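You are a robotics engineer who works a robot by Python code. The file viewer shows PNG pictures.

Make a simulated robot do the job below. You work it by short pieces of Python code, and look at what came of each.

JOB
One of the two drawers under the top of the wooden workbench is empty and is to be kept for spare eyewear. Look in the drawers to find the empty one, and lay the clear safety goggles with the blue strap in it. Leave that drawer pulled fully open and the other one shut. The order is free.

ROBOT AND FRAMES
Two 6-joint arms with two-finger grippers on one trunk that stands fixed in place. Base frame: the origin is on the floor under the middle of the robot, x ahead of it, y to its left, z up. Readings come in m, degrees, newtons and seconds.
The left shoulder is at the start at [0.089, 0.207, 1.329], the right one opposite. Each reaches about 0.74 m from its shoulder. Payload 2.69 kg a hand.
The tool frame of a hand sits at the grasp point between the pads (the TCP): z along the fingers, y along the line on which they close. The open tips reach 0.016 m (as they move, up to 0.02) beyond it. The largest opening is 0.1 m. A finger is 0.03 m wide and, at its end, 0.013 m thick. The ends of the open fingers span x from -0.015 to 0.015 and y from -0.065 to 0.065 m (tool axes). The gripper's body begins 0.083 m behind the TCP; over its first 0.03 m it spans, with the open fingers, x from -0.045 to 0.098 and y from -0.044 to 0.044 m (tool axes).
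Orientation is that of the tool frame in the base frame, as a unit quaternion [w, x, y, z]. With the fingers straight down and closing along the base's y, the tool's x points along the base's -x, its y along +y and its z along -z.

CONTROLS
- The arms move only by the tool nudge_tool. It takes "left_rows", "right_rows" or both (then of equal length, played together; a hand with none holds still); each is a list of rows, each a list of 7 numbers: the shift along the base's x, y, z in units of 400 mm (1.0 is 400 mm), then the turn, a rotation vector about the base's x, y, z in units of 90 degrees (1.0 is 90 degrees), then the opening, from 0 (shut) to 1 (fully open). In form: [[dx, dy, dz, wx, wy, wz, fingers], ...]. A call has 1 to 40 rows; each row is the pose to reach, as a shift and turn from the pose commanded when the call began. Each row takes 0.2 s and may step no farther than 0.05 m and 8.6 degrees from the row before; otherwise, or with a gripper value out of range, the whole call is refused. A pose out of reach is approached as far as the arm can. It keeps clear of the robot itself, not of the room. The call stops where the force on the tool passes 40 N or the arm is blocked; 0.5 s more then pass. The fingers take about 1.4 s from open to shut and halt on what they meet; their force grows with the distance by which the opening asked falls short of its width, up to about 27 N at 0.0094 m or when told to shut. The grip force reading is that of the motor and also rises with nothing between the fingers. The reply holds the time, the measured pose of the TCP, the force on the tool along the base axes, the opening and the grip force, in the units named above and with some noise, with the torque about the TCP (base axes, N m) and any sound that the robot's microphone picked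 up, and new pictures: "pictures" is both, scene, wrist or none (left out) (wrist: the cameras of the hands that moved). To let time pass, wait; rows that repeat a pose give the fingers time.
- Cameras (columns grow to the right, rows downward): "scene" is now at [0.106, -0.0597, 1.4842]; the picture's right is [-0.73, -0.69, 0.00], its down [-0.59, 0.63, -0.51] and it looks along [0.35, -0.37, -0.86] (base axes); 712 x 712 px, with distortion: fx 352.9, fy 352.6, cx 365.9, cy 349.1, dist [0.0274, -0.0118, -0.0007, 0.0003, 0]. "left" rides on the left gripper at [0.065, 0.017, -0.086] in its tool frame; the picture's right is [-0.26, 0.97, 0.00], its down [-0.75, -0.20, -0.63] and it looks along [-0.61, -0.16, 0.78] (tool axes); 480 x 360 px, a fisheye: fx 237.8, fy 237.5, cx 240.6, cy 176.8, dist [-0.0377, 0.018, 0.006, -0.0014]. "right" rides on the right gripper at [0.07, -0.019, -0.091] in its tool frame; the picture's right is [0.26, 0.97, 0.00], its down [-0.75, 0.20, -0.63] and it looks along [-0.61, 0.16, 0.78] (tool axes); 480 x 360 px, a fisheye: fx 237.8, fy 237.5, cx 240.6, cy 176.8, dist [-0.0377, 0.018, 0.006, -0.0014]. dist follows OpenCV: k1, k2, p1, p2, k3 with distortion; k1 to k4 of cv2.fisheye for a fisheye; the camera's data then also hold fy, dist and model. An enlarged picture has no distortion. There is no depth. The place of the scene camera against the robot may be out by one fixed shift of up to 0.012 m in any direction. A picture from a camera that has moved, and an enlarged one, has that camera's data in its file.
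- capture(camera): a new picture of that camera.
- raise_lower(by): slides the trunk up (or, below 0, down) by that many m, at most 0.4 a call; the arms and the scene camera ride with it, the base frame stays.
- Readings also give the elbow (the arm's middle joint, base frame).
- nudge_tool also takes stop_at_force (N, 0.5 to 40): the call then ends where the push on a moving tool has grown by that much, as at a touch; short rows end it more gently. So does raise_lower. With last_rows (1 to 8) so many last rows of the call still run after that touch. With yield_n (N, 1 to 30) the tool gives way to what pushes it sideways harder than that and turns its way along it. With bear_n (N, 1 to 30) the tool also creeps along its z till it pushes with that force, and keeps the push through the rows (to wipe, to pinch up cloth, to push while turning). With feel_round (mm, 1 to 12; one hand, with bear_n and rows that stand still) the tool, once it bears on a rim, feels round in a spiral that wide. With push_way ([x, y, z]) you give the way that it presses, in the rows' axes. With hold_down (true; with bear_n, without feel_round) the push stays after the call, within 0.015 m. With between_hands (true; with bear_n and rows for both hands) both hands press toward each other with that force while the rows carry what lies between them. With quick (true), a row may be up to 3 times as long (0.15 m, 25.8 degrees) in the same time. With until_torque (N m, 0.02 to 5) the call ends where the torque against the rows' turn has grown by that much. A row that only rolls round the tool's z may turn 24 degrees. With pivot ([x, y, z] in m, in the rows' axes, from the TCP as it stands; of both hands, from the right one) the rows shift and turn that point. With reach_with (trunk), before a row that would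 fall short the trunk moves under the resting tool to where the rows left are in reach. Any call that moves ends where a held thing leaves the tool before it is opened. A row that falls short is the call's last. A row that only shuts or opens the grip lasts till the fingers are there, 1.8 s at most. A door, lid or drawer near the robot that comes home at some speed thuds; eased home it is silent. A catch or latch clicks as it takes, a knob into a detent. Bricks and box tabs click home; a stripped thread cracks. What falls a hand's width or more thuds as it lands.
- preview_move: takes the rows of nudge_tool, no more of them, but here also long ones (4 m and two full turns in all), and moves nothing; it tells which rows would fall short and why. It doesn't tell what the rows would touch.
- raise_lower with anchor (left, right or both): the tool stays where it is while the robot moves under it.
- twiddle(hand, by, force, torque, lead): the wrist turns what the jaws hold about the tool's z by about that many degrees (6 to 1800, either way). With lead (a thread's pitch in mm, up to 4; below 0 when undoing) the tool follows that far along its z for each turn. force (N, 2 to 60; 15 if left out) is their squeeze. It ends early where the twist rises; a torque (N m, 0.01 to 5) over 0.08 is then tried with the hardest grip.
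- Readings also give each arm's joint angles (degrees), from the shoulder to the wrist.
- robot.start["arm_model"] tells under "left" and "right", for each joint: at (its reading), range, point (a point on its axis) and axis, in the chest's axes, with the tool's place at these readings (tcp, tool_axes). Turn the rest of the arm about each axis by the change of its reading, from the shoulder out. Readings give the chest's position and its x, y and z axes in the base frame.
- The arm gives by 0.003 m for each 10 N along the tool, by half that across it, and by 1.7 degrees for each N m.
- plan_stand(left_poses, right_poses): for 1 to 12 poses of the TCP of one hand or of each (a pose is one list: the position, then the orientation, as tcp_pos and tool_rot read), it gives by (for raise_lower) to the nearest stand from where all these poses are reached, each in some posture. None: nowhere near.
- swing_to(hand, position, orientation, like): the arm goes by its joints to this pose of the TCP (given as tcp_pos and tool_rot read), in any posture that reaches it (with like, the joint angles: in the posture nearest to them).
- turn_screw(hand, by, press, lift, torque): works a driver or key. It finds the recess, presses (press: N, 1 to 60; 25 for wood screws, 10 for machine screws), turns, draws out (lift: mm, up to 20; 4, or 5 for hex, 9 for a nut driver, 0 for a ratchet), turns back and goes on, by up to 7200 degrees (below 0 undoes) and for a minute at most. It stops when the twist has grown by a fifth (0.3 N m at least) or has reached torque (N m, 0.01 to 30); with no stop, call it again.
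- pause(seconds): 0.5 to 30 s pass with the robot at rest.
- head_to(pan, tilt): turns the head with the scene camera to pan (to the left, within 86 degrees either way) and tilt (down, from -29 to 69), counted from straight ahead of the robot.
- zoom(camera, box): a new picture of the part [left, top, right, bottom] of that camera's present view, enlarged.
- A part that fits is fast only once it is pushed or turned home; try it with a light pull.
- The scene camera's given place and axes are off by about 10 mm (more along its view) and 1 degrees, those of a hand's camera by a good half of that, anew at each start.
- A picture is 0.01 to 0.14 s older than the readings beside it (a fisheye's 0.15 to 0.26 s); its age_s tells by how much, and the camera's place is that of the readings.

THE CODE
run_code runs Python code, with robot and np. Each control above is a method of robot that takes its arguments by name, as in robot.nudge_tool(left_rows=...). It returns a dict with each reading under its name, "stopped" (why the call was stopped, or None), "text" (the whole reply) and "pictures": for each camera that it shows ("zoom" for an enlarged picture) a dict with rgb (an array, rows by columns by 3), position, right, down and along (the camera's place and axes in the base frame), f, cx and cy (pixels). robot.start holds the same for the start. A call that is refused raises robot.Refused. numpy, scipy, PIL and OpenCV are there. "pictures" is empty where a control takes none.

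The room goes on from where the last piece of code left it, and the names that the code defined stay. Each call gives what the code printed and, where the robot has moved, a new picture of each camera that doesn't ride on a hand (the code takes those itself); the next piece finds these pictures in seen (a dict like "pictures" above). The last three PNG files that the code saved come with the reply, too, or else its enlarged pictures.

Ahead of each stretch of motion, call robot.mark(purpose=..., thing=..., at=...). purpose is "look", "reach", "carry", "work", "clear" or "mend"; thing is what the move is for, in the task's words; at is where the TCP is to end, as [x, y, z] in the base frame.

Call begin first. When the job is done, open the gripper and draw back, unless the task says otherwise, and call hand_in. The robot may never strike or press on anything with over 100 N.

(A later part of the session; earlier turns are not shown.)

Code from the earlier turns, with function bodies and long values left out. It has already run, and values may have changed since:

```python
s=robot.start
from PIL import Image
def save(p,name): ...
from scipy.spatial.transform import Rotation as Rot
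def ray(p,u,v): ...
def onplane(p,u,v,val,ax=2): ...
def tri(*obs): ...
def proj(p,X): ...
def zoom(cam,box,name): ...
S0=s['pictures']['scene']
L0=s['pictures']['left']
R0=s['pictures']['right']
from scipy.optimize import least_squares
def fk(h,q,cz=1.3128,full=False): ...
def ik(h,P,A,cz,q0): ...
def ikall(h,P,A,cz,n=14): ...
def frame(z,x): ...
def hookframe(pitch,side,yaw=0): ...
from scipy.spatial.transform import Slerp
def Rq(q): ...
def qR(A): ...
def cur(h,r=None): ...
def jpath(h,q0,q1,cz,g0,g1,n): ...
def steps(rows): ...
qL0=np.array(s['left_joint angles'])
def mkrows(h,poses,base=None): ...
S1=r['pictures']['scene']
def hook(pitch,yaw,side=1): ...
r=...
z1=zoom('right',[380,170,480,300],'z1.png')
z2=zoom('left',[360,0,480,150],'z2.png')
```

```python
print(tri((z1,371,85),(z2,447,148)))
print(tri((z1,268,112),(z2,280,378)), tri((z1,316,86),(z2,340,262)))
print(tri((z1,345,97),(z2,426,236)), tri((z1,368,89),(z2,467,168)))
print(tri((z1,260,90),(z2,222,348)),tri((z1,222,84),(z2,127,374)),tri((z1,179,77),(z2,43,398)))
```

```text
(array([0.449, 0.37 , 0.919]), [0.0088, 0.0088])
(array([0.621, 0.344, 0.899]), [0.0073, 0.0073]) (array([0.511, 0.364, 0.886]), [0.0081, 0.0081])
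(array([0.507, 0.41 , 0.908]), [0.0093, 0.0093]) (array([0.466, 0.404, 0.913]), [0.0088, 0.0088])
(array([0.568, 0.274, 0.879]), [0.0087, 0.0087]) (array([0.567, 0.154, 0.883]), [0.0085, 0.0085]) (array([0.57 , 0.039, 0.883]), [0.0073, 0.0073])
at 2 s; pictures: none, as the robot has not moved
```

```python
def show(r,hs=('left','right')):
    print('t',r['time'],'stopped',r['stopped'],'chest',r['chest position'])
    for h in hs: print(' ',h,r[h+'_tcp_pos'],r[h+'_tool_rot'],'F',r[h+'_force'],'T',r[h+'_wrist_torque'],'w',r[h+'_gripper_width'],r[h+'_grasp_force'],'q',r[h+'_joint angles'])
AL=hook(25,-30)
Pready=np.array([0.40,0.18,0.71+0.333])
q1,e=ik('left',Pready,AL,1.3128,[0,0,0,88,-42,36,-44])
poses=jpath('left',qL0,q1,1.3128,1,0.65,32)
poses[-1]=(Pready,AL,0.65)
rows=mkrows('left',poses); print(steps(rows),q1,e)
pv=robot.preview_move(left_rows=rows); print(pv['text'])
if 'every row' in pv['text'] and steps(rows)[1]<8.6:
    robot.mark(purpose='reach',thing='pull of the left drawer',at=[0.40,0.18,0.71])
    r=robot.nudge_tool(left_rows=rows); last=r; show(r)
    if r['stopped'] is None and np.linalg.norm(cur('left')[0]-Pready)<0.01:
        S2=robot.capture(camera='scene')['pictures']['scene']; save(S2,'S2.png')
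        r=robot.raise_lower(by=-0.333); last=r; show(r)
        L1=robot.capture(camera='left')['pictures']['left']; save(L1,'L1.png')
```

```text
(np.float64(0.0201), np.float64(8.51)) [-15.77    1.951   0.     87.096 -41.851  53.811 -57.397] 3.908011374696724e-10
every row is in reach
t 8.5 stopped None chest [-0.0009, -0.0, 1.3128]
  left [0.4003, 0.1784, 1.0425] [0.672, 0.522, 0.214, 0.479] F [-0.1, 0.9, -0.1] T [0.02, 0.01, -0.02] w 0.0656 0.1 q [-15.9, 1.9, 0.0, 87.5, -42.0, 53.5, -57.4]
  right [0.3133, -0.4216, 1.0823] [0.001, 0.0, 1.0, 0.0] F [1.1, 0.5, 0.3] T [-0.01, 0.04, 0.02] w 0.1 0.1 q [-10.7, 95.0, 0.0, 131.2, 87.2, -78.9, 38.8]
t 13.0 stopped None chest [0.0006, -0.0001, 0.9793]
  left [0.4005, 0.1807, 0.7108] [0.672, 0.522, 0.213, 0.48] F [0.1, -0.4, 0.1] T [0.02, 0.0, -0.03] w 0.0656 0.1 q [-15.8, 2.0, 0.0, 87.4, -41.8, 53.5, -57.4]
  right [0.3145, -0.4215, 0.7489] [0.001, 0.0, 1.0, 0.0] F [-0.4, 0.2, -1.0] T [0.01, 0.01, 0.0] w 0.1 0.0 q [-10.5, 94.9, 0.0, 131.2, 87.3, -79.1, 38.7]
at 13 s; pictures: scene, S2.png, L1.png
```

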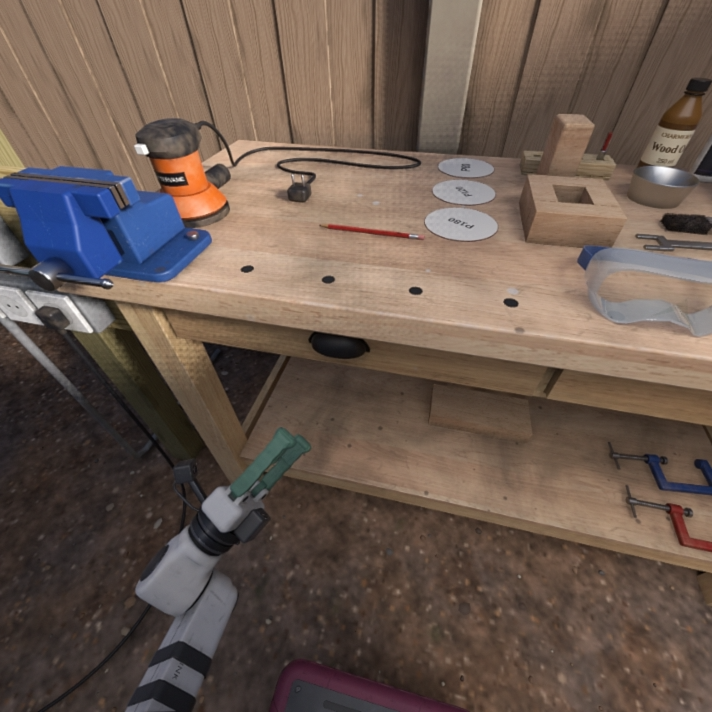

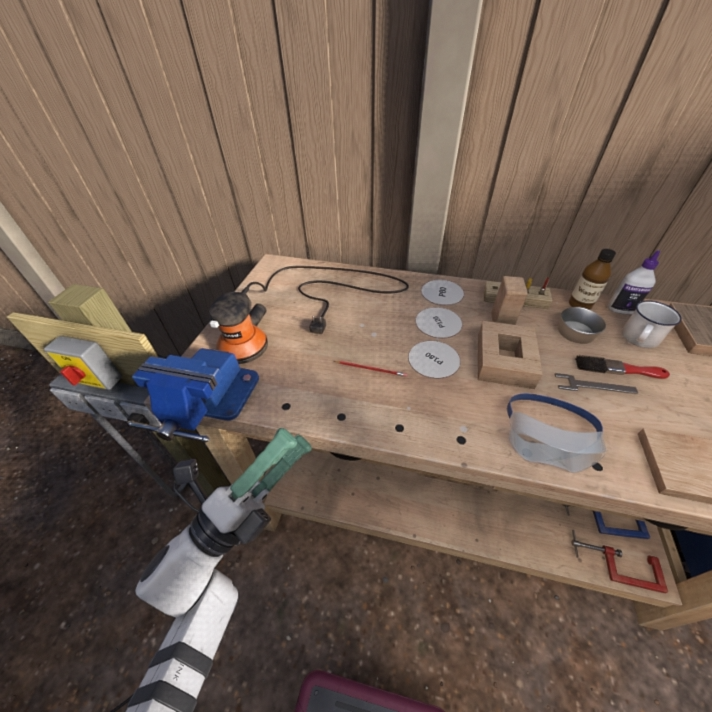

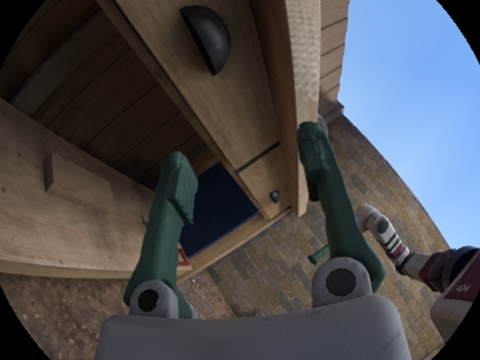

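```python
S3=seen['scene']
def bright(p,name,g=0.55):
    Image.fromarray((255*(np.asarray(p['rgb'])/255.)**g).astype(np.uint8)).save(name)
zs=zoom('scene',[280,290,400,410],'z1.png'); bright(zs,'z1.png',0.7)
zl=zoom('left',[160,0,250,90],'z2.png'); bright(zl,'z2.png',0.45)
zf=zoom('scene',[210,400,330,520],'z3.png')
```

```text
at 13 s; pictures: z1.png, z2.png, z3.png
```

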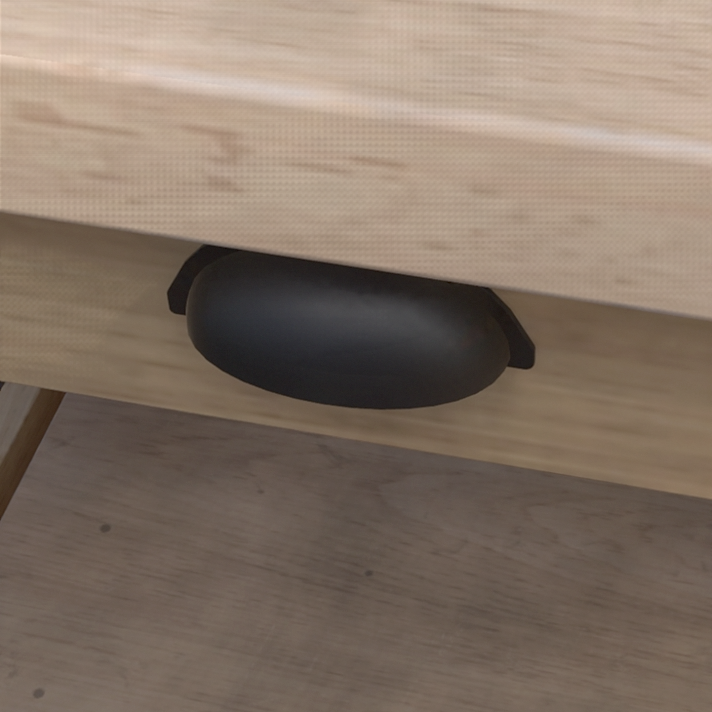

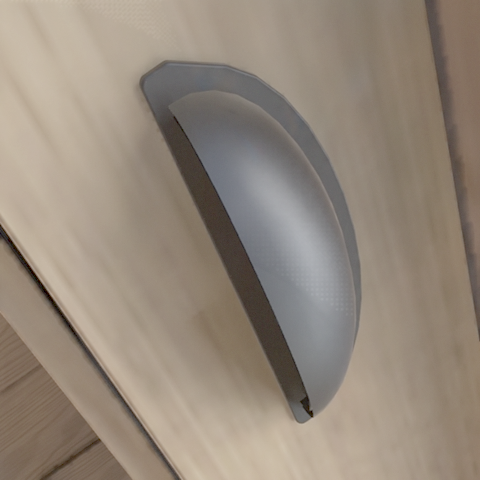

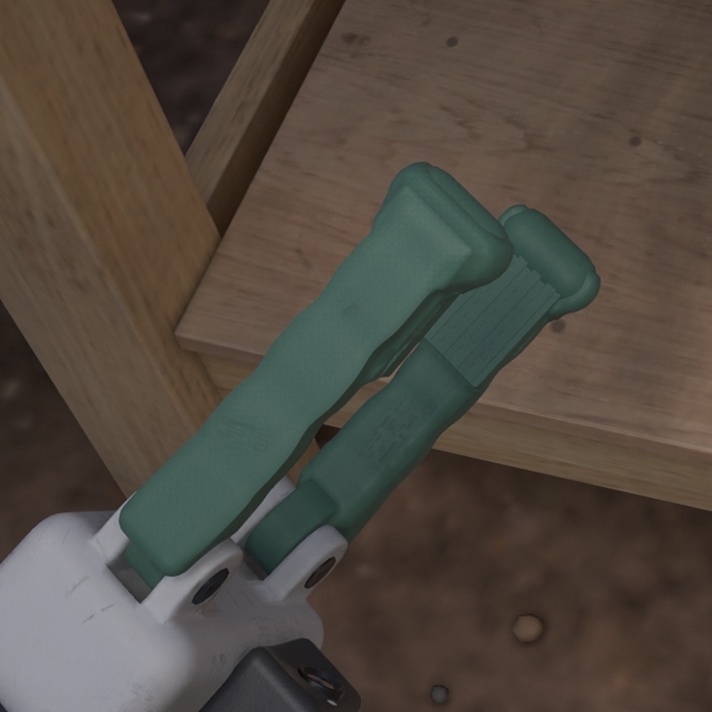

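```python
a=tri((zs,171,312),(zl,140,84)); b=tri((zs,533,369),(zl,298,422)); print(a,b)
print('gap bottom',tri((S3,545,398),(L1,236,172)))
P,A=cur('left')
for sy in (1,-1):
    for sx in (1,-1):
        X=P+A@np.array([0.013*sx,sy*(0.033+0.007),0.017]); print(sy,sx,X,proj(zf,X),proj(L1,X))
# scene-only stereo (vertical baseline)
for u1,u2 in [((460.5,440),(511,302.5)),((399.5,428),(415.5,290.5)),((341.5,417),(328,279.5)),((286,406.5),(247,269))]:
    print(tri((S2,*u1),(S3,*u2)))
```

```text
(array([0.552, 0.201, 0.751]), [0.0071, 0.0071]) (array([0.558, 0.101, 0.75 ]), [0.0008, 0.0008])
gap bottom (array([ 0.571, -0.192,  0.705]), [0.0105, 0.0105])
1 1 [0.403 0.183 0.756] [[474.796 105.693]] [[315.975 116.626]]
1 -1 [0.391 0.161 0.75 ] [[552.542 177.959]] [[319.782 159.162]]
-1 1 [0.437 0.184 0.684] [[558.094 154.981]] [[163.303 151.966]]
-1 -1 [0.425 0.161 0.678] [[626.622 218.306]] [[182.157 187.534]]
(array([ 0.539, -0.084,  0.898]), [0.0006, 0.0006])
(array([0.542, 0.036, 0.897]), [0.0004, 0.0004])
(array([0.542, 0.157, 0.897]), [0.0011, 0.0011])
(array([0.543, 0.277, 0.898]), [0.001, 0.001])
at 13 s; pictures: none, as the robot has not moved
```

```python
zR0,zL0=z1,z2
R1=robot.capture(camera='right')['pictures']['right']
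def big(p,box,k,name,g=0.8):
    im=Image.fromarray((255*(np.asarray(p['rgb'])/255.)**g).astype(np.uint8)).crop(box)
    im=im.resize((im.width*k,im.height*k),Image.BICUBIC)
    if name: im.save(name)
    return im
big(R1,(0,0,480,360),2,'a.png',0.6)
big(L1,(0,0,480,360),2,'b.png',0.6)
W=Image.new('RGB',(1200,1200))
W.paste(big(S0,(380,200,480,300),6,None),(0,0))
W.paste(big(S0,(0,200,150,350),4,None),(600,0))
W.paste(big(S1,(425,280,545,400),5,None),(0,600))
W.save('c.png')
```

```text
at 13 s; pictures: a.png, b.png, c.png
```

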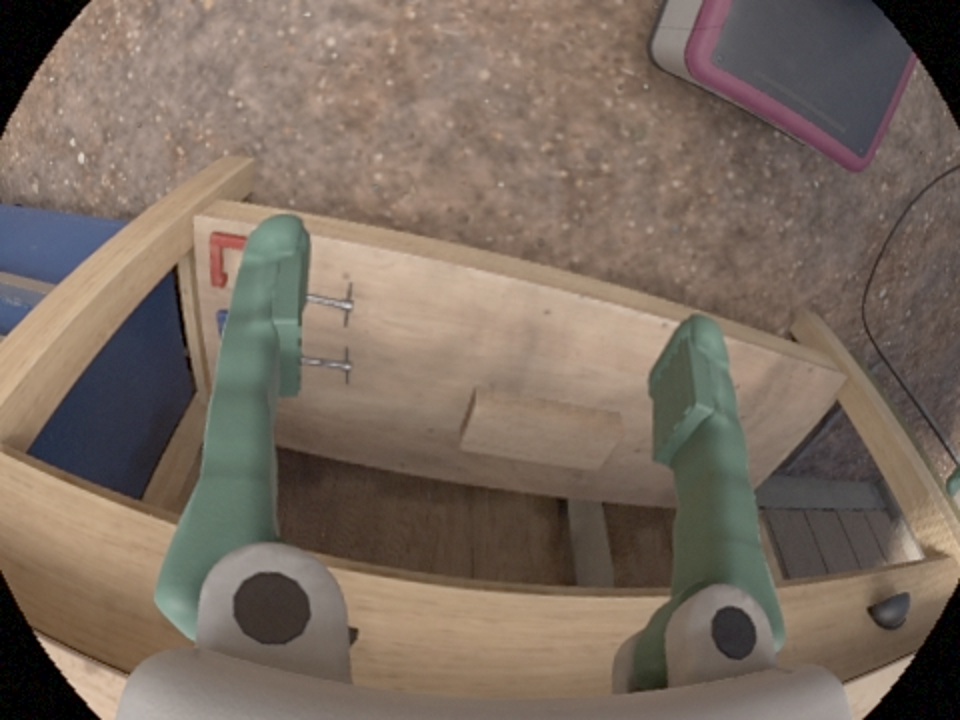

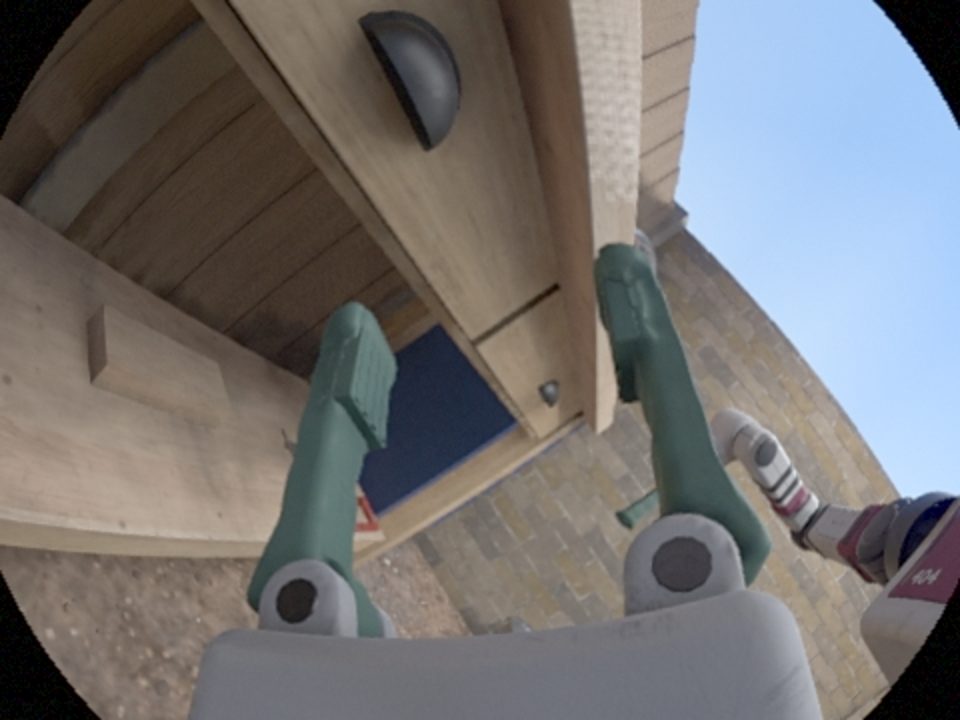

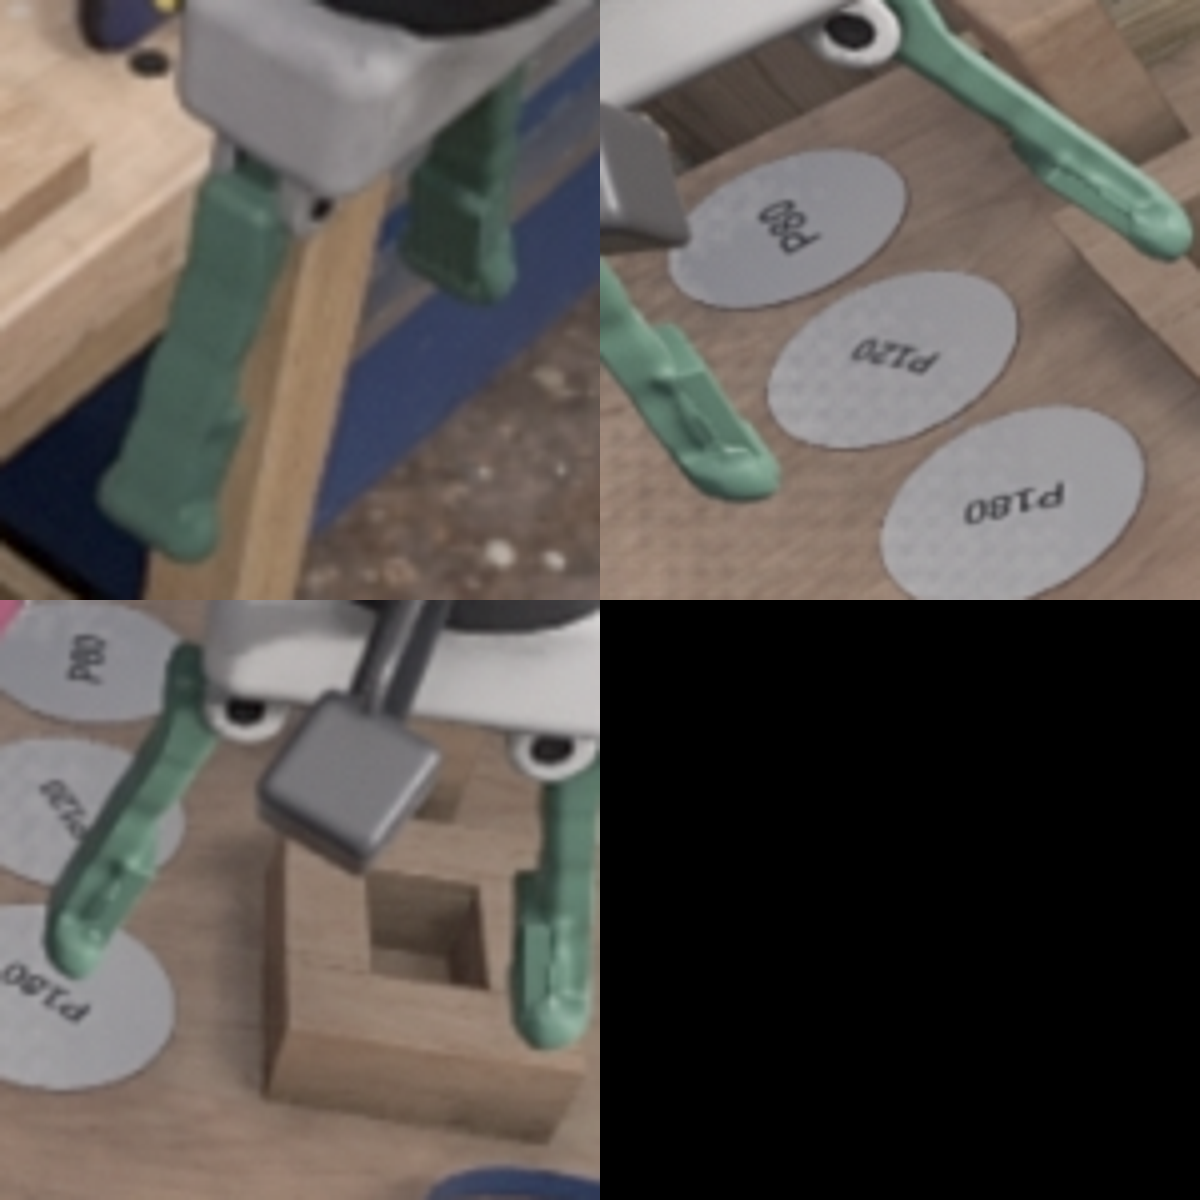

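```python
def blob(p,u,v,r=7):
    g=np.asarray(p['rgb']).astype(float).mean(2); u0,v0=int(round(u)),int(round(v))
    w=g[v0-r:v0+r+1,u0-r:u0+r+1]; th=(np.percentile(w,85)+w.min())/2
    m=np.clip((th-w)/(th-w.min())*2+0.5,0,1); yy,xx=np.mgrid[-r:r+1,-r:r+1]
    return u0+(m*xx).sum()/m.sum(),v0+(m*yy).sum()/m.sum()
OBS=[] # (cam, pic, name, u, v, sigma_px)
def add(cam,p,name,u,v,sg=0.7,b=0):
    if b: u,v=blob(p,u,v,b)
    OBS.append((cam,p,name,u,v,sg))
for n,l in {'h2':[('S',S0,193,367),('S',S2,460.5,440),('S',S3,511,302.5),('L',L0,238,90)],
 'h3':[('S',S0,131.5,412),('S',S2,399.5,428),('S',S3,415.5,290.5),('L',L0,306,75),('R',zR0,179,77)],
 'h4':[('S',S0,60,464),('S',S2,341.5,417),('S',S3,328,279.5),('L',L0,367.5,67),('R',zR0,222,84)],
 'h5':[('S',S2,286,406.5),('S',S3,247,269),('L',zL0,222,348),('R',zR0,260,90)],
 'h0':[('S',S0,293,293.5),('R',R0,260,218)]}.items():
    for c,p,u,v in l: add(c,p,n,u,v,0.6,10 if p is S3 or p is zL0 else 8)
add('S',S0,'shelf',411,323,1.2);add('R',R0,'shelf',137,74,1.2);add('R',R1,'shelf',97,108,1.2)
add('S',zs,'ca',171,312,5);add('L',zl,'ca',140,84,4);add('R',R1,'ca',454.5,296.5,1.5)
add('S',zs,'cb',533,369,5);add('L',zl,'cb',298,422,4);add('R',R1,'cb',434,304.5,1.2)
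add('S',S3,'gap',545,398,1.5);add('L',L1,'gap',236,172,1.2)
poseL0,poseR0,poseL1=cur('left',s),cur('right',s),cur('left')
TO=[('L',L0,poseL0,'piv',1,-1,147,299,1),('L',L0,poseL0,'piv',1,1,341,282,1),
('R',R0,poseR0,'piv',1,-1,135.5,304,1),('R',R0,poseR0,'piv',1,1,367,316,1),
('S',S0,poseL0,'piv',1,-1,62.5,208,1),('S',S1,poseL0,'piv',1,1,473.6,301.6,1),('S',S1,poseL0,'piv',1,-1,534.6,309.2,1),
('S',zf,poseL1,'piv',-1,1,211,586,5),('S',zf,poseL1,'piv',-1,-1,320,572,5),
('S',S1,poseL0,'tip',1,1,440,350.5,1.5),('S',S1,poseL0,'tip',1,-1,534.6,364.5,1.5),
('S',S0,poseL0,'tip',1,1,37.5,317.5,1.5),('S',S0,poseL0,'tip',1,-1,141.7,259,1.5),
('S',S0,poseR0,'tip',1,1,410.5,288,1.5),('S',S0,poseR0,'tip',1,-1,461,245.5,1.5),
('R',R0,poseR0,'tip',1,-1,140,120,4),('R',R0,poseR0,'tip',1,1,349,170,4)]
def corr(p,c,x):
    k={'S':0,'L':6,'R':12}[c]; M=np.stack([p['right'],p['down'],p['along']],1)
    M2=M@Rot.from_rotvec(x[k+3:k+6]).as_matrix(); q=dict(p)
    q['position']=np.array(p['position'])+M@x[k:k+3]+(x[18:21] if c=='S' else 0)
    q['right'],q['down'],q['along']=M2.T; return q
def BA(extra=None):
    global CAL,PTS
    names=sorted({o[2] for o in OBS})
    X0=[tri(*[(o[1],o[3],o[4]) for o in OBS if o[2]==n])[0] for n in names]
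    x0=np.r_[np.zeros(21),[0.016,0.03,-0.075],[0.0095,0.058,0.0095],np.ravel(X0)]
    sg=np.r_[[.006,.006,.01],[.012]*3,[.004,.004,.006],[.007]*3,[.004,.004,.006],[.007]*3,[.006]*3]
    def f(x):
        W=dict(zip(names,x[27:].reshape(-1,3))); res=[]
        for c,p,n,u,v,sp in OBS: res+=list((proj(corr(p,c,x),W[n])[0]-[u,v])/sp)
        for c,p,(P,A),n,sx,sy,u,v,sp in TO:
            t=(x[21:24] if n=='piv' else x[24:27])*[sx,sy,1]
            res+=list((proj(corr(p,c,x),P+A@t)[0]-[u,v])/sp)
        res+=list(x[:21]/sg)+list((x[24:27]-x0[24:27])/0.0015)
        res+=[(W[n][2]-W['h2'][2])/0.0005 for n in('h0','h3','h4','h5')]+[(W['ca'][2]-W['cb'][2])/0.0005]
        if extra: res+=extra(W)
        return np.array(res)
    r=least_squares(f,x0,x_scale=0.01,loss='soft_l1',f_scale=1.5)
    CAL=r.x[:21];PTS=dict(zip(names,r.x[27:].reshape(-1,3)))
    print('cal',CAL.round(4).reshape(-1,3),'tool',r.x[21:27].round(4)); 
    for n in names: print(n,PTS[n].round(4).tolist())
    print('res',r.fun.round(1))
BA()
C=lambda p,c: corr(p,c,CAL)
```

```text
cal [[ 0.003 -0.008  0.033]
 [-0.005 -0.007 -0.002]
 [-0.002 -0.001 -0.019]
 [-0.007 -0.003  0.003]
 [-0.003  0.002  0.003]
 [-0.007 -0.004 -0.001]
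 [ 0.004 -0.004 -0.   ]] tool [ 0.011  0.031 -0.074  0.009  0.058  0.01 ]
ca [0.5676, 0.2027, 0.7505]
cb [0.5687, 0.1005, 0.7506]
gap [0.574, -0.1806, 0.7042]
h0 [0.5686, -0.3213, 0.8786]
h2 [0.5696, -0.0804, 0.8787]
h3 [0.5702, 0.0399, 0.8786]
h4 [0.5707, 0.1601, 0.8787]
h5 [0.5716, 0.2808, 0.8787]
shelf [0.5591, -0.7982, 0.269]
res [ 0.1 -0.1  0.2 -0.2 -0.3 -0.1 -0.2 -0.3  0.1 -0.1  0.4 -0.2 -0.1  0.2  0.2  0.1  0.3 -0.  -0.2 -0.   0.2 -0.1  0.1  0.4  0.3 -0.1 -0.1  0.1 -0.1
 -0.  -0.1  0.2 -0.1  0.2  0.1 -0.   0.3 -0.1  0.2  0.3 -0.1  1.   0.3  1.4 -0.9 -0.4  0.   0.6  0.3 -0.3 -1.6  0.6 -0.1 -0.3  0.1  0.1 -0.5 -1.4
 -0.1 -0.7  0.1  0.9 -0.2  1.  -0.2 -0.8 -0.   0.1 -0.1 -0.1  0.6 -0.6  0.7  0.3 -0.2 -0.1  0.1 -0.1 -0.3  0.  -0.2 -0.1 -0.5 -0.3 -0.9  0.8 -0.6
 -0.2  1.1  0.1 -0.3 -0.   0.  -0.2  0.3 -0.6  0.4 -1.3  3.3 -0.4 -0.6 -0.1 -0.4 -0.3 -3.2 -1.  -0.4  0.5 -0.8  0.4  0.5 -1.  -0.6 -0.2  0.7 -0.6
 -0.  -0.3 -0.2  0.5 -0.1 -0.   0.1  0.1 -0.1]
at 13 s; pictures: none, as the robot has not moved
```

```python
zsC,zlC,L1C,S3C=C(zs,'S'),C(zl,'L'),C(L1,'L'),C(S3,'S')
for uv in [(187,320),(215,367),(280,396),(345,407),(420,406),(480,391),(509,360)]: print('lip s',onplane(zsC,*uv,0.7505).round(4).tolist())
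for uv in [(169,106),(200,160),(235,228),(270,305),(300,375),(312,413)]: print('lip l',onplane(zlC,*uv,0.7505).round(4).tolist())
for uv in [(169,106),(210,91),(260,107),(300,146),(330,200),(225,65),(280,92),(330,160),(355,230),(362,300)]: print('dome/plate',onplane(zlC,*uv,0.568,0).round(4).tolist())
print('front top',onplane(zlC,450,170,0.57,0),'front bottom',onplane(zlC,90,345,0.57,0),onplane(zsC,350,440,0.57,0))
print('edge top',onplane(zsC,350,100,0.879),onplane(S3C,600,348,0.879), 'edge bottom',onplane(zsC,350,263,0.52,0),onplane(L1C,290,55,0.52,0),onplane(L1C,320,55,0.52,0))
print('left end of drawer',onplane(S3C,176,336,0.57,0))
print('right cup',onplane(L1C,270,195,0.566,0),onplane(L1C,275,204,0.566,0),onplane(C(R1,'R'),179,314,0.566,0))
```

```text
lip s [0.5667, 0.1978, 0.7505]
lip s [0.5509, 0.1845, 0.7505]
lip s [0.5442, 0.1642, 0.7505]
lip s [0.544, 0.1461, 0.7505]
lip s [0.5485, 0.1267, 0.7505]
lip s [0.5572, 0.1123, 0.7505]
lip s [0.5702, 0.1072, 0.7505]
lip l [0.5507, 0.2042, 0.7505]
lip l [0.5441, 0.1961, 0.7505]
lip l [0.5389, 0.1833, 0.7505]
lip l [0.5371, 0.1642, 0.7505]
lip l [0.5372, 0.1422, 0.7505]
lip l [0.5426, 0.1242, 0.7505]
dome/plate [0.568, 0.1961, 0.7542]
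dome/plate [0.568, 0.1939, 0.7645]
dome/plate [0.568, 0.1853, 0.7747]
dome/plate [0.568, 0.1729, 0.7813]
dome/plate [0.568, 0.1571, 0.7848]
dome/plate [0.568, 0.1963, 0.7701]
dome/plate [0.568, 0.1855, 0.7807]
dome/plate [0.568, 0.1658, 0.7881]
dome/plate [0.568, 0.1458, 0.7894]
dome/plate [0.568, 0.1258, 0.7852]
front top [0.57  0.143 0.824] front bottom [0.57  0.161 0.707] [0.57  0.154 0.708]
edge top [0.515 0.129 0.879] [ 0.505 -0.17   0.879] edge bottom [0.52  0.134 0.827] [0.52  0.113 0.833] [0.52  0.086 0.882]
left end of drawer [0.57  0.463 0.713]
right cup [ 0.566 -0.455  0.752] [ 0.566 -0.6    0.756] [ 0.566 -0.441  0.75 ]
at 13 s; pictures: none, as the robot has not moved
```

```python
def ease(t): return 0.35*t+0.65*(3*t*t-2*t**3)
def line(P0,A0,g0,P1,A1,g1,n,e=ease):
    sl=Slerp([0,1],Rot.from_matrix([A0,A1])); out=[]
    for i in range(1,n+1):
        t=min(1,e(i/n)); out.append((np.array(P0)*(1-t)+np.array(P1)*t,sl(t).as_matrix(),g0+(g1-g0)*t))
    return out
P,A=cur('left')
for pitch,yaw in [(30,-30),(30,-33),(30,-36),(35,-33),(35,-36)]:
    A1=hook(pitch,yaw)
    poses=line(P,A,.65,[0.49,0.155,0.752],A1,.45,4)+[(np.array([x,0.155,0.757]),A1,0.2) for x in [0.54,0.5,0.45,0.4,0.35,0.3,0.25,0.2,0.15]]
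    print(pitch,yaw,robot.preview_move(left_rows=mkrows('left',poses))['text'][:160])
print('back edge',onplane(C(S2,'S'),267,255,0.879),onplane(C(S2,'S'),410,271,0.879))
```

```text
30 -30 left hand would fall short: row 11, 12, 13 (row 11: the arm would meet the robot's body; short by 0.033 m and 0.0 degrees; another posture of the arm reaches th
30 -33 every row is in reach
30 -36 every row is in reach
35 -33 every row is in reach
35 -36 every row is in reach
back edge [1.13  0.565 0.879] [1.135 0.091 0.879]
at 13 s; pictures: scene
```

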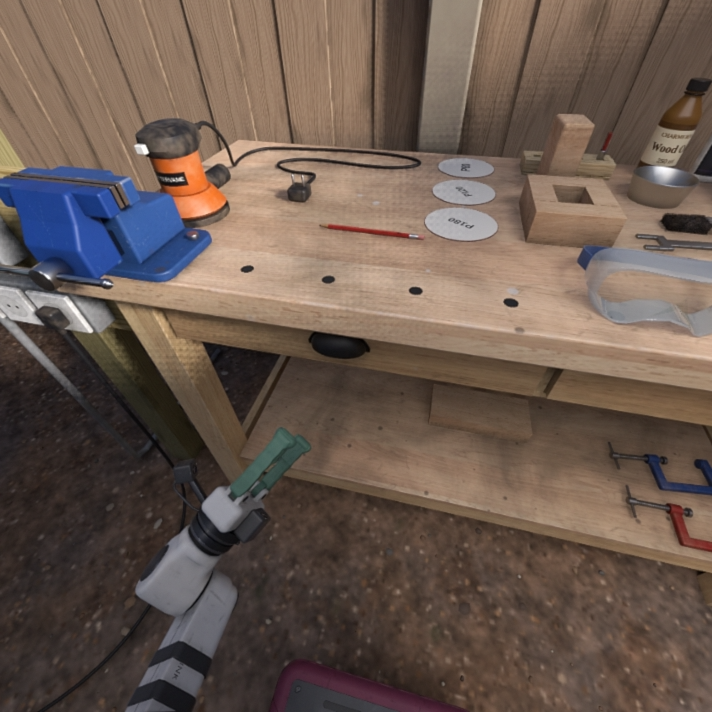

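```python
AL=hook(30,-34)
def go(h,poses,**k):
    global last
    rows=mkrows(h,poses)
    r=robot.nudge_tool(**{h+'_rows':rows},**k); last=r; show(r,(h,))
    ex=[l for l in r['text'].split('\n') if not l.startswith(('left_','right_','time','trunk','chest','head'))]
    if ex: print(ex)
    return r
robot.mark(purpose='reach',thing='pull of the left drawer',at=[0.538,0.155,0.757])
P,A=cur('left')
r=go('left',line(P,A,.65,[0.50,0.155,0.750],AL,.47,6))
L2=robot.capture(camera='left')['pictures']['left']; big(L2,(0,0,480,360),2,'a.png',0.55)
zl2=zoom('left',[130,20,330,220],'z2.png'); big(zl2,(0,0,480,480),2,'z2.png',0.5)
zs2=zoom('scene',[280,300,400,420],'z1.png')
```

```text
t 14.6 stopped None chest [0.0007, 0.0, 0.9793]
  left [0.5006, 0.1558, 0.7492] [0.691, 0.518, 0.159, 0.479] F [-0.2, -0.2, 0.8] T [0.0, 0.0, -0.01] w 0.0485 0.0 q [4.4, 3.9, 0.0, 75.1, -42.1, 51.0, -56.7]
["left joints allow a turn about the tool's z of: [110.0, -230.0]"]
at 15 s; pictures: scene, a.png, z2.png, z1.png
```

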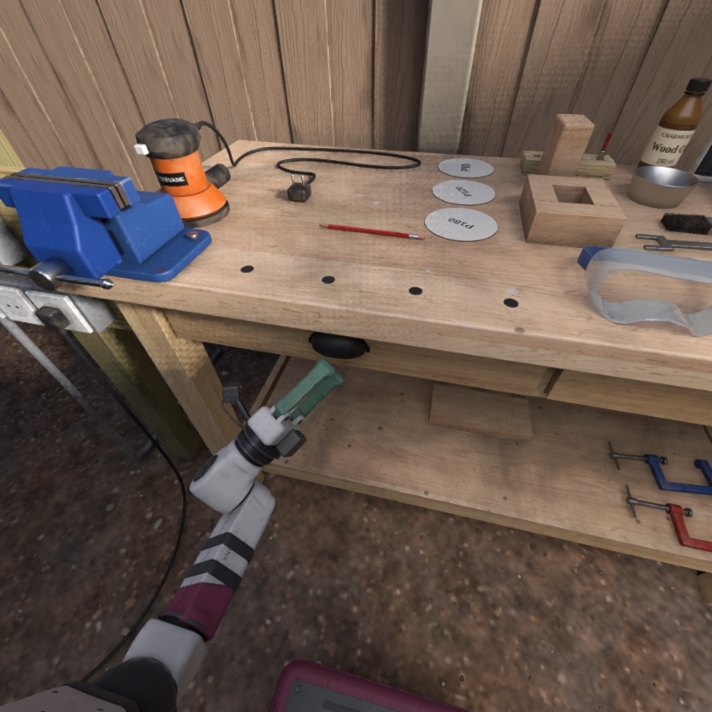

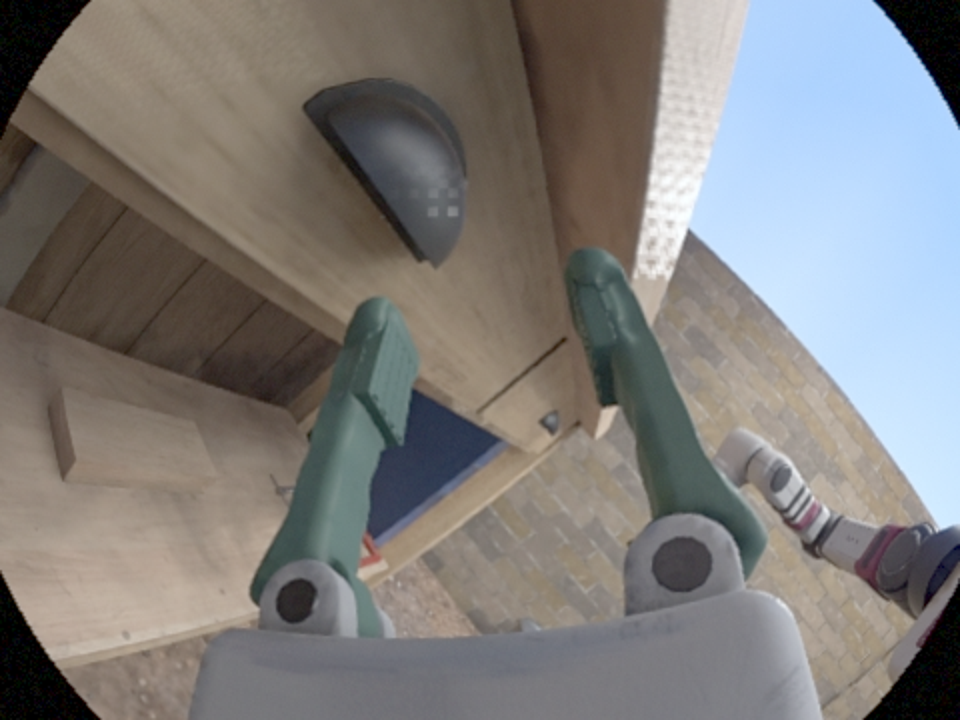

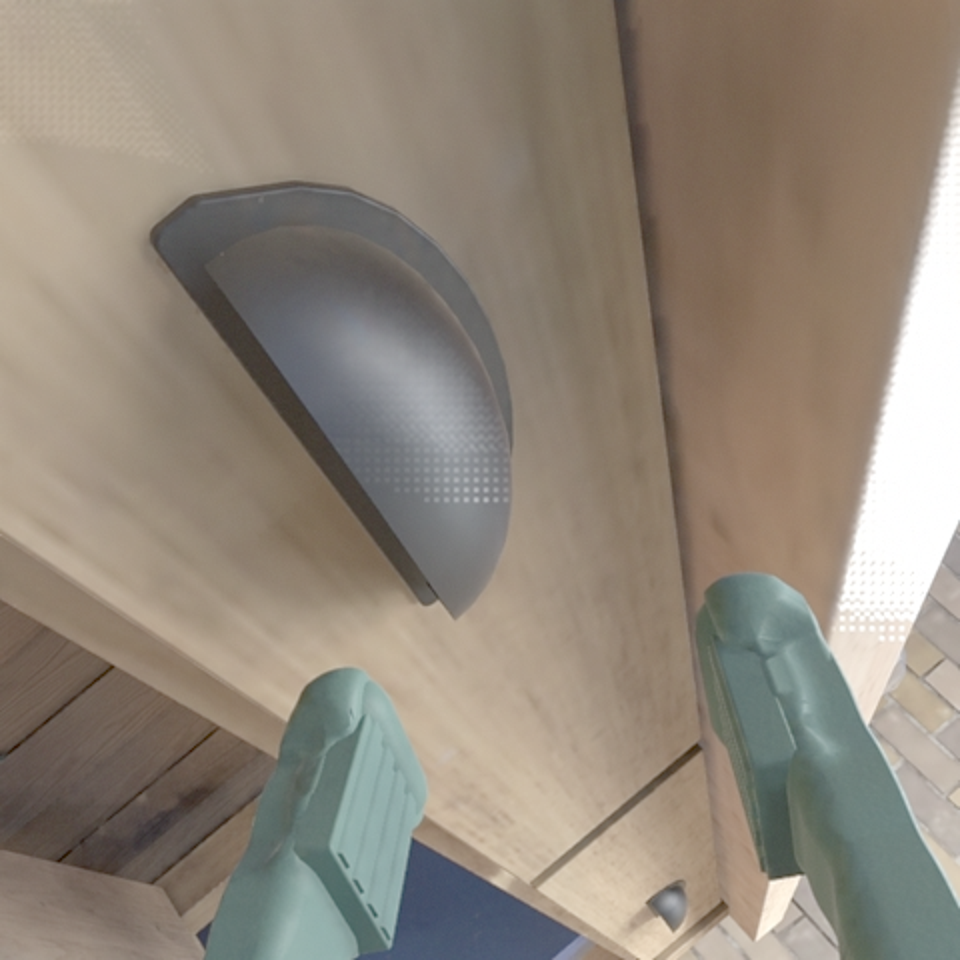

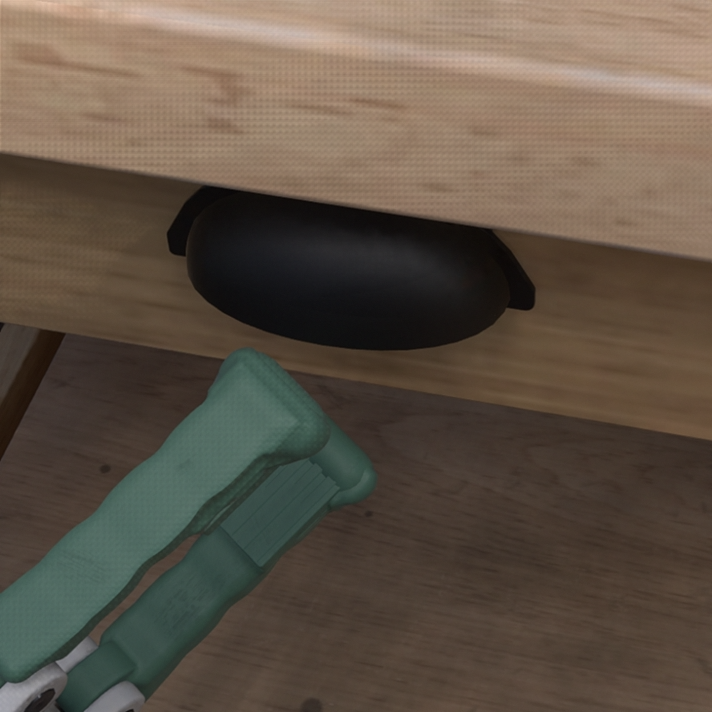

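```python
print(proj(C(zl2,'L'),[PTS['ca'],PTS['cb'],PTS['gap']])*2)
add('L',zl2,'ca',76,121,2.5);add('L',zl2,'cb',212,302,2.5);add('L',zl2,'gap',267,443,2.5)
BA()
P,A=cur('left')
for sy in (1,-1):
    X=P+A@np.array([0.009,sy*(0.0243+0.007),0.0135]); print(sy,X,proj(C(zl2,'L'),X)*2,proj(C(zs2,'S'),X))
print('upper ball',tri((C(zl2,'L'),378,308),(C(zs2,'S'),243,372)))
print('cup end',onplane(C(zl2,'L'),103,133,0.568,0))
```

```text
[[152.329 268.976]
 [427.961 620.465]
 [530.638 891.918]]
cal [[ 0.003 -0.009  0.032]
 [-0.006 -0.007 -0.002]
 [-0.002  0.    -0.019]
 [-0.003 -0.003  0.004]
 [-0.004  0.003  0.003]
 [-0.006 -0.002 -0.001]
 [ 0.004 -0.003  0.   ]] tool [ 0.01   0.032 -0.075  0.009  0.058  0.009]
ca [0.5686, 0.2034, 0.7516]
cb [0.5699, 0.101, 0.7516]
gap [0.5745, -0.1802, 0.7064]
h0 [0.5679, -0.3209, 0.8805]
h2 [0.5688, -0.0799, 0.8805]
h3 [0.5695, 0.0402, 0.8805]
h4 [0.57, 0.1604, 0.8806]
h5 [0.5709, 0.281, 0.8806]
shelf [0.5571, -0.7942, 0.2743]
res [-0.  -0.   0.2 -0.2 -0.4  0.1 -0.5 -0.1  0.  -0.1  0.4 -0.2 -0.   0.3  0.2  0.2  0.5  0.  -0.1 -0.   0.3 -0.1  0.1  0.5  0.3  0.  -0.   0.2  0.
 -0.1 -0.1  0.2  0.   0.1  0.  -0.1  0.3 -0.1  0.2  0.3 -0.2  1.1  0.4  1.3 -1.1 -0.4  0.3  0.2  0.4 -2.3 -1.9  0.6 -0.  -0.8 -0.1 -1.1 -0.9 -1.4
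 -0.1 -1.2  0.4  0.5 -0.2  1.1  0.5  1.3 -0.4  0.7 -0.3  0.9 -0.2 -1.2 -0.   0.2 -0.2 -0.2  0.7 -0.6  0.9  0.2 -0.2 -0.2 -0.2  0.1 -0.7  0.2 -0.1
 -0.  -0.4 -0.2 -0.6  0.8 -0.4 -0.2  0.7  0.1 -0.6  0.  -0.1 -0.4  0.3 -0.7  0.5 -1.5  3.2 -0.5 -0.6 -0.1 -0.4  0.1 -3.2 -0.4 -0.4  0.5 -0.9  0.7
  0.5 -0.8 -0.3 -0.2  0.6 -0.5  0.  -0.6 -0.2 -0.  -0.1 -0.1  0.1  0.1  0. ]
1 [0.499 0.156 0.784] [[745.983 617.835]] [[250.631 381.923]]
-1 [0.53  0.155 0.73 ] [[349.02  710.203]] [[304.735 434.06 ]]
upper ball (array([0.499, 0.157, 0.786]), [0.0012, 0.0012])
cup end [0.568 0.198 0.756]
at 15 s; pictures: none, as the robot has not moved
```

```python
P,A=cur('left')
r=go('left',line(P,A,.47,[0.539,0.155,0.753],A,.47,5,e=lambda t:t),stop_at_force=3)
zl3=zoom('left',[130,60,330,260],'z2.png'); big(zl3,(0,0,480,480),2,'z2.png',0.5)
```

```text
t 16.8 stopped stopped in row 5 (left hand): the force on the tool changed by as much as was asked; the commanded pose now lies on the row's line, as far along as the tool got chest [0.0003, 0.0, 0.9793]
  left [0.5337, 0.1533, 0.7519] [0.691, 0.518, 0.16, 0.478] F [-0.2, -0.2, -0.4] T [0.01, 0.0, -0.01] w 0.0485 0.1 q [10.6, 4.6, 0.0, 68.3, -40.0, 50.6, -58.2]
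["left joints allow a turn about the tool's z of: [110.0, -230.0]", "stopped in row 5 (left hand): the force on the tool changed by as much as was asked; the commanded pose now lies on the row's line, as far along as the tool got"]
at 17 s; pictures: scene, z2.png
```

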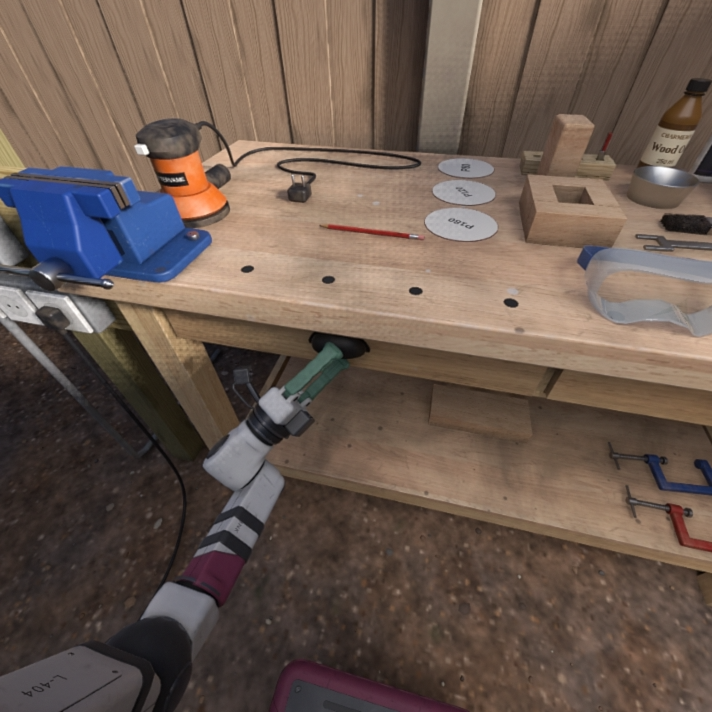

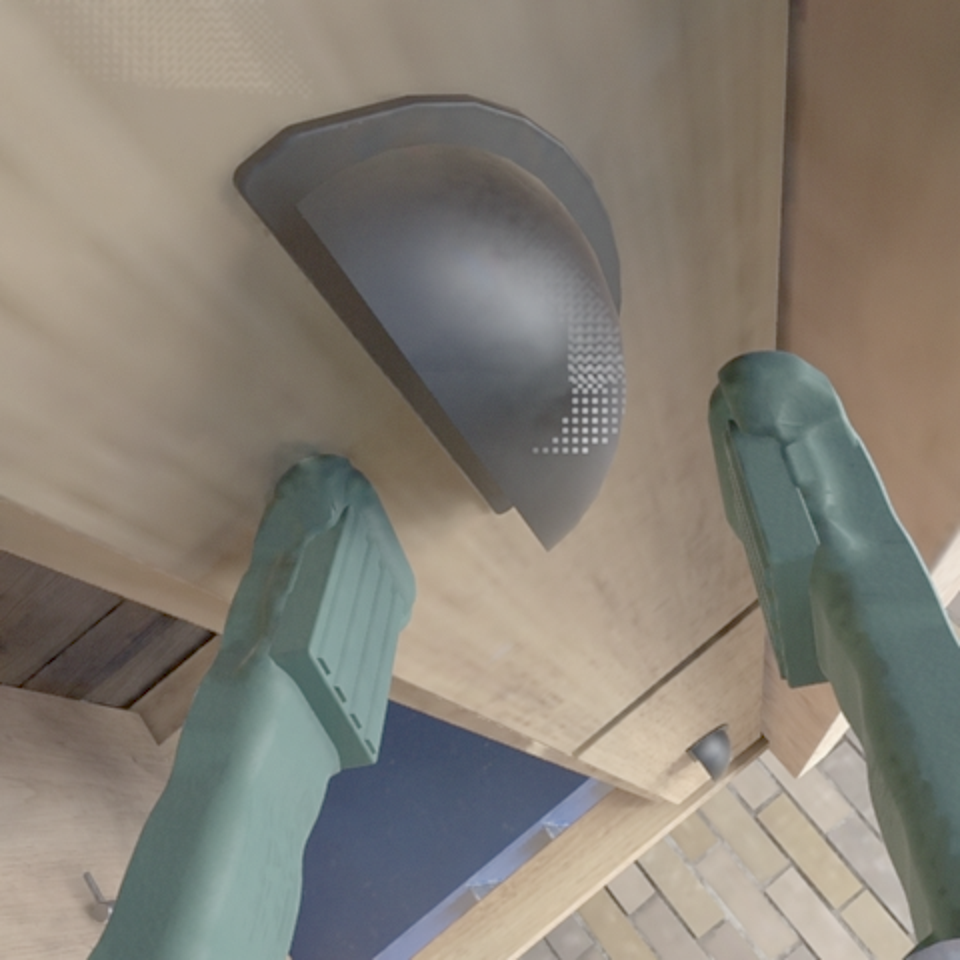

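```python
P,A=cur('left')
poses=[(P+[dx,0,dz],A,g) for dx,dz,g in [(0,0.003,0.3),(0,0.006,0.15),(0.001,0.008,0),(0.003,0.008,0),(0.004,0.008,0),(0.004,0.008,0)]]
r=go('left',poses)
zl3=zoom('left',[130,60,330,260],'z2.png'); big(zl3,(0,0,480,480),2,'z2.png',0.5)
```

```text
t 18.2 stopped None chest [0.0004, 0.0, 0.9792]
  left [0.5361, 0.1547, 0.7567] [0.688, 0.519, 0.156, 0.482] F [-8.3, -1.4, -3.9] T [0.15, -0.19, 0.06] w 0.0157 26.9 q [10.9, 4.7, 0.0, 68.8, -40.3, 50.1, -58.2]
["left joints allow a turn about the tool's z of: [110.0, -230.0]"]
at 18 s; pictures: scene, z2.png
```

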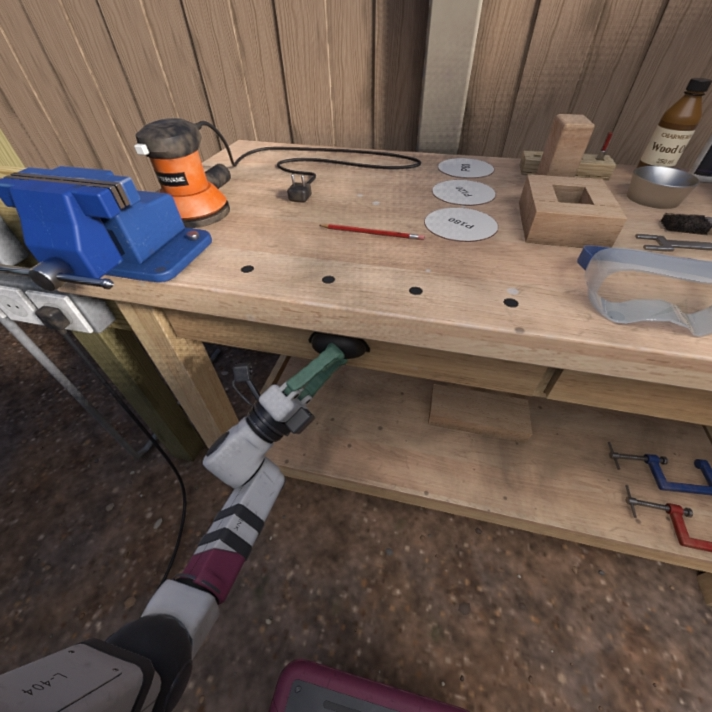

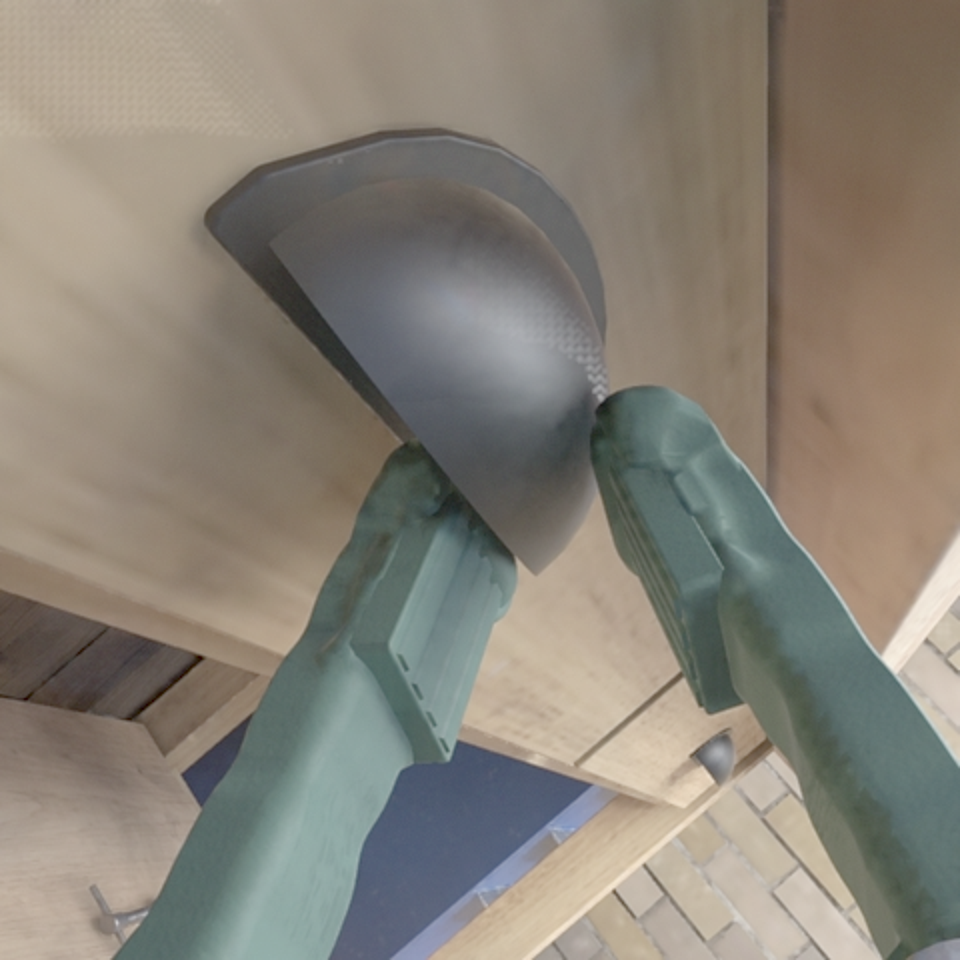

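```python
P,A=cur('left'); PLgrip=P.copy()
robot.mark(purpose='work',thing='left drawer, pulled open to look inside',at=list(map(float,P+[-0.2,0.001,0])))
sm=lambda t:0.1*t+0.9*(3*t*t-2*t**3)
r=go('left',line(P,A,0,P+[-0.2,0.001,0],A,0,14,e=sm))
L4=robot.capture(camera='left')['pictures']['left']; big(L4,(0,0,480,360),2,'a.png',0.6)
```

```text
t 21.3 stopped None chest [0.0016, -0.0012, 0.979]
  left [0.3423, 0.1543, 0.7558] [0.685, 0.523, 0.16, 0.481] F [7.9, -3.0, -4.4] T [0.25, -0.04, 0.17] w 0.0157 27.2 q [-26.1, -1.2, 0.0, 102.5, -50.6, 57.7, -51.9]
["left joints allow a turn about the tool's z of: [120.0, -220.0]"]
at 21 s; pictures: scene, a.png
```

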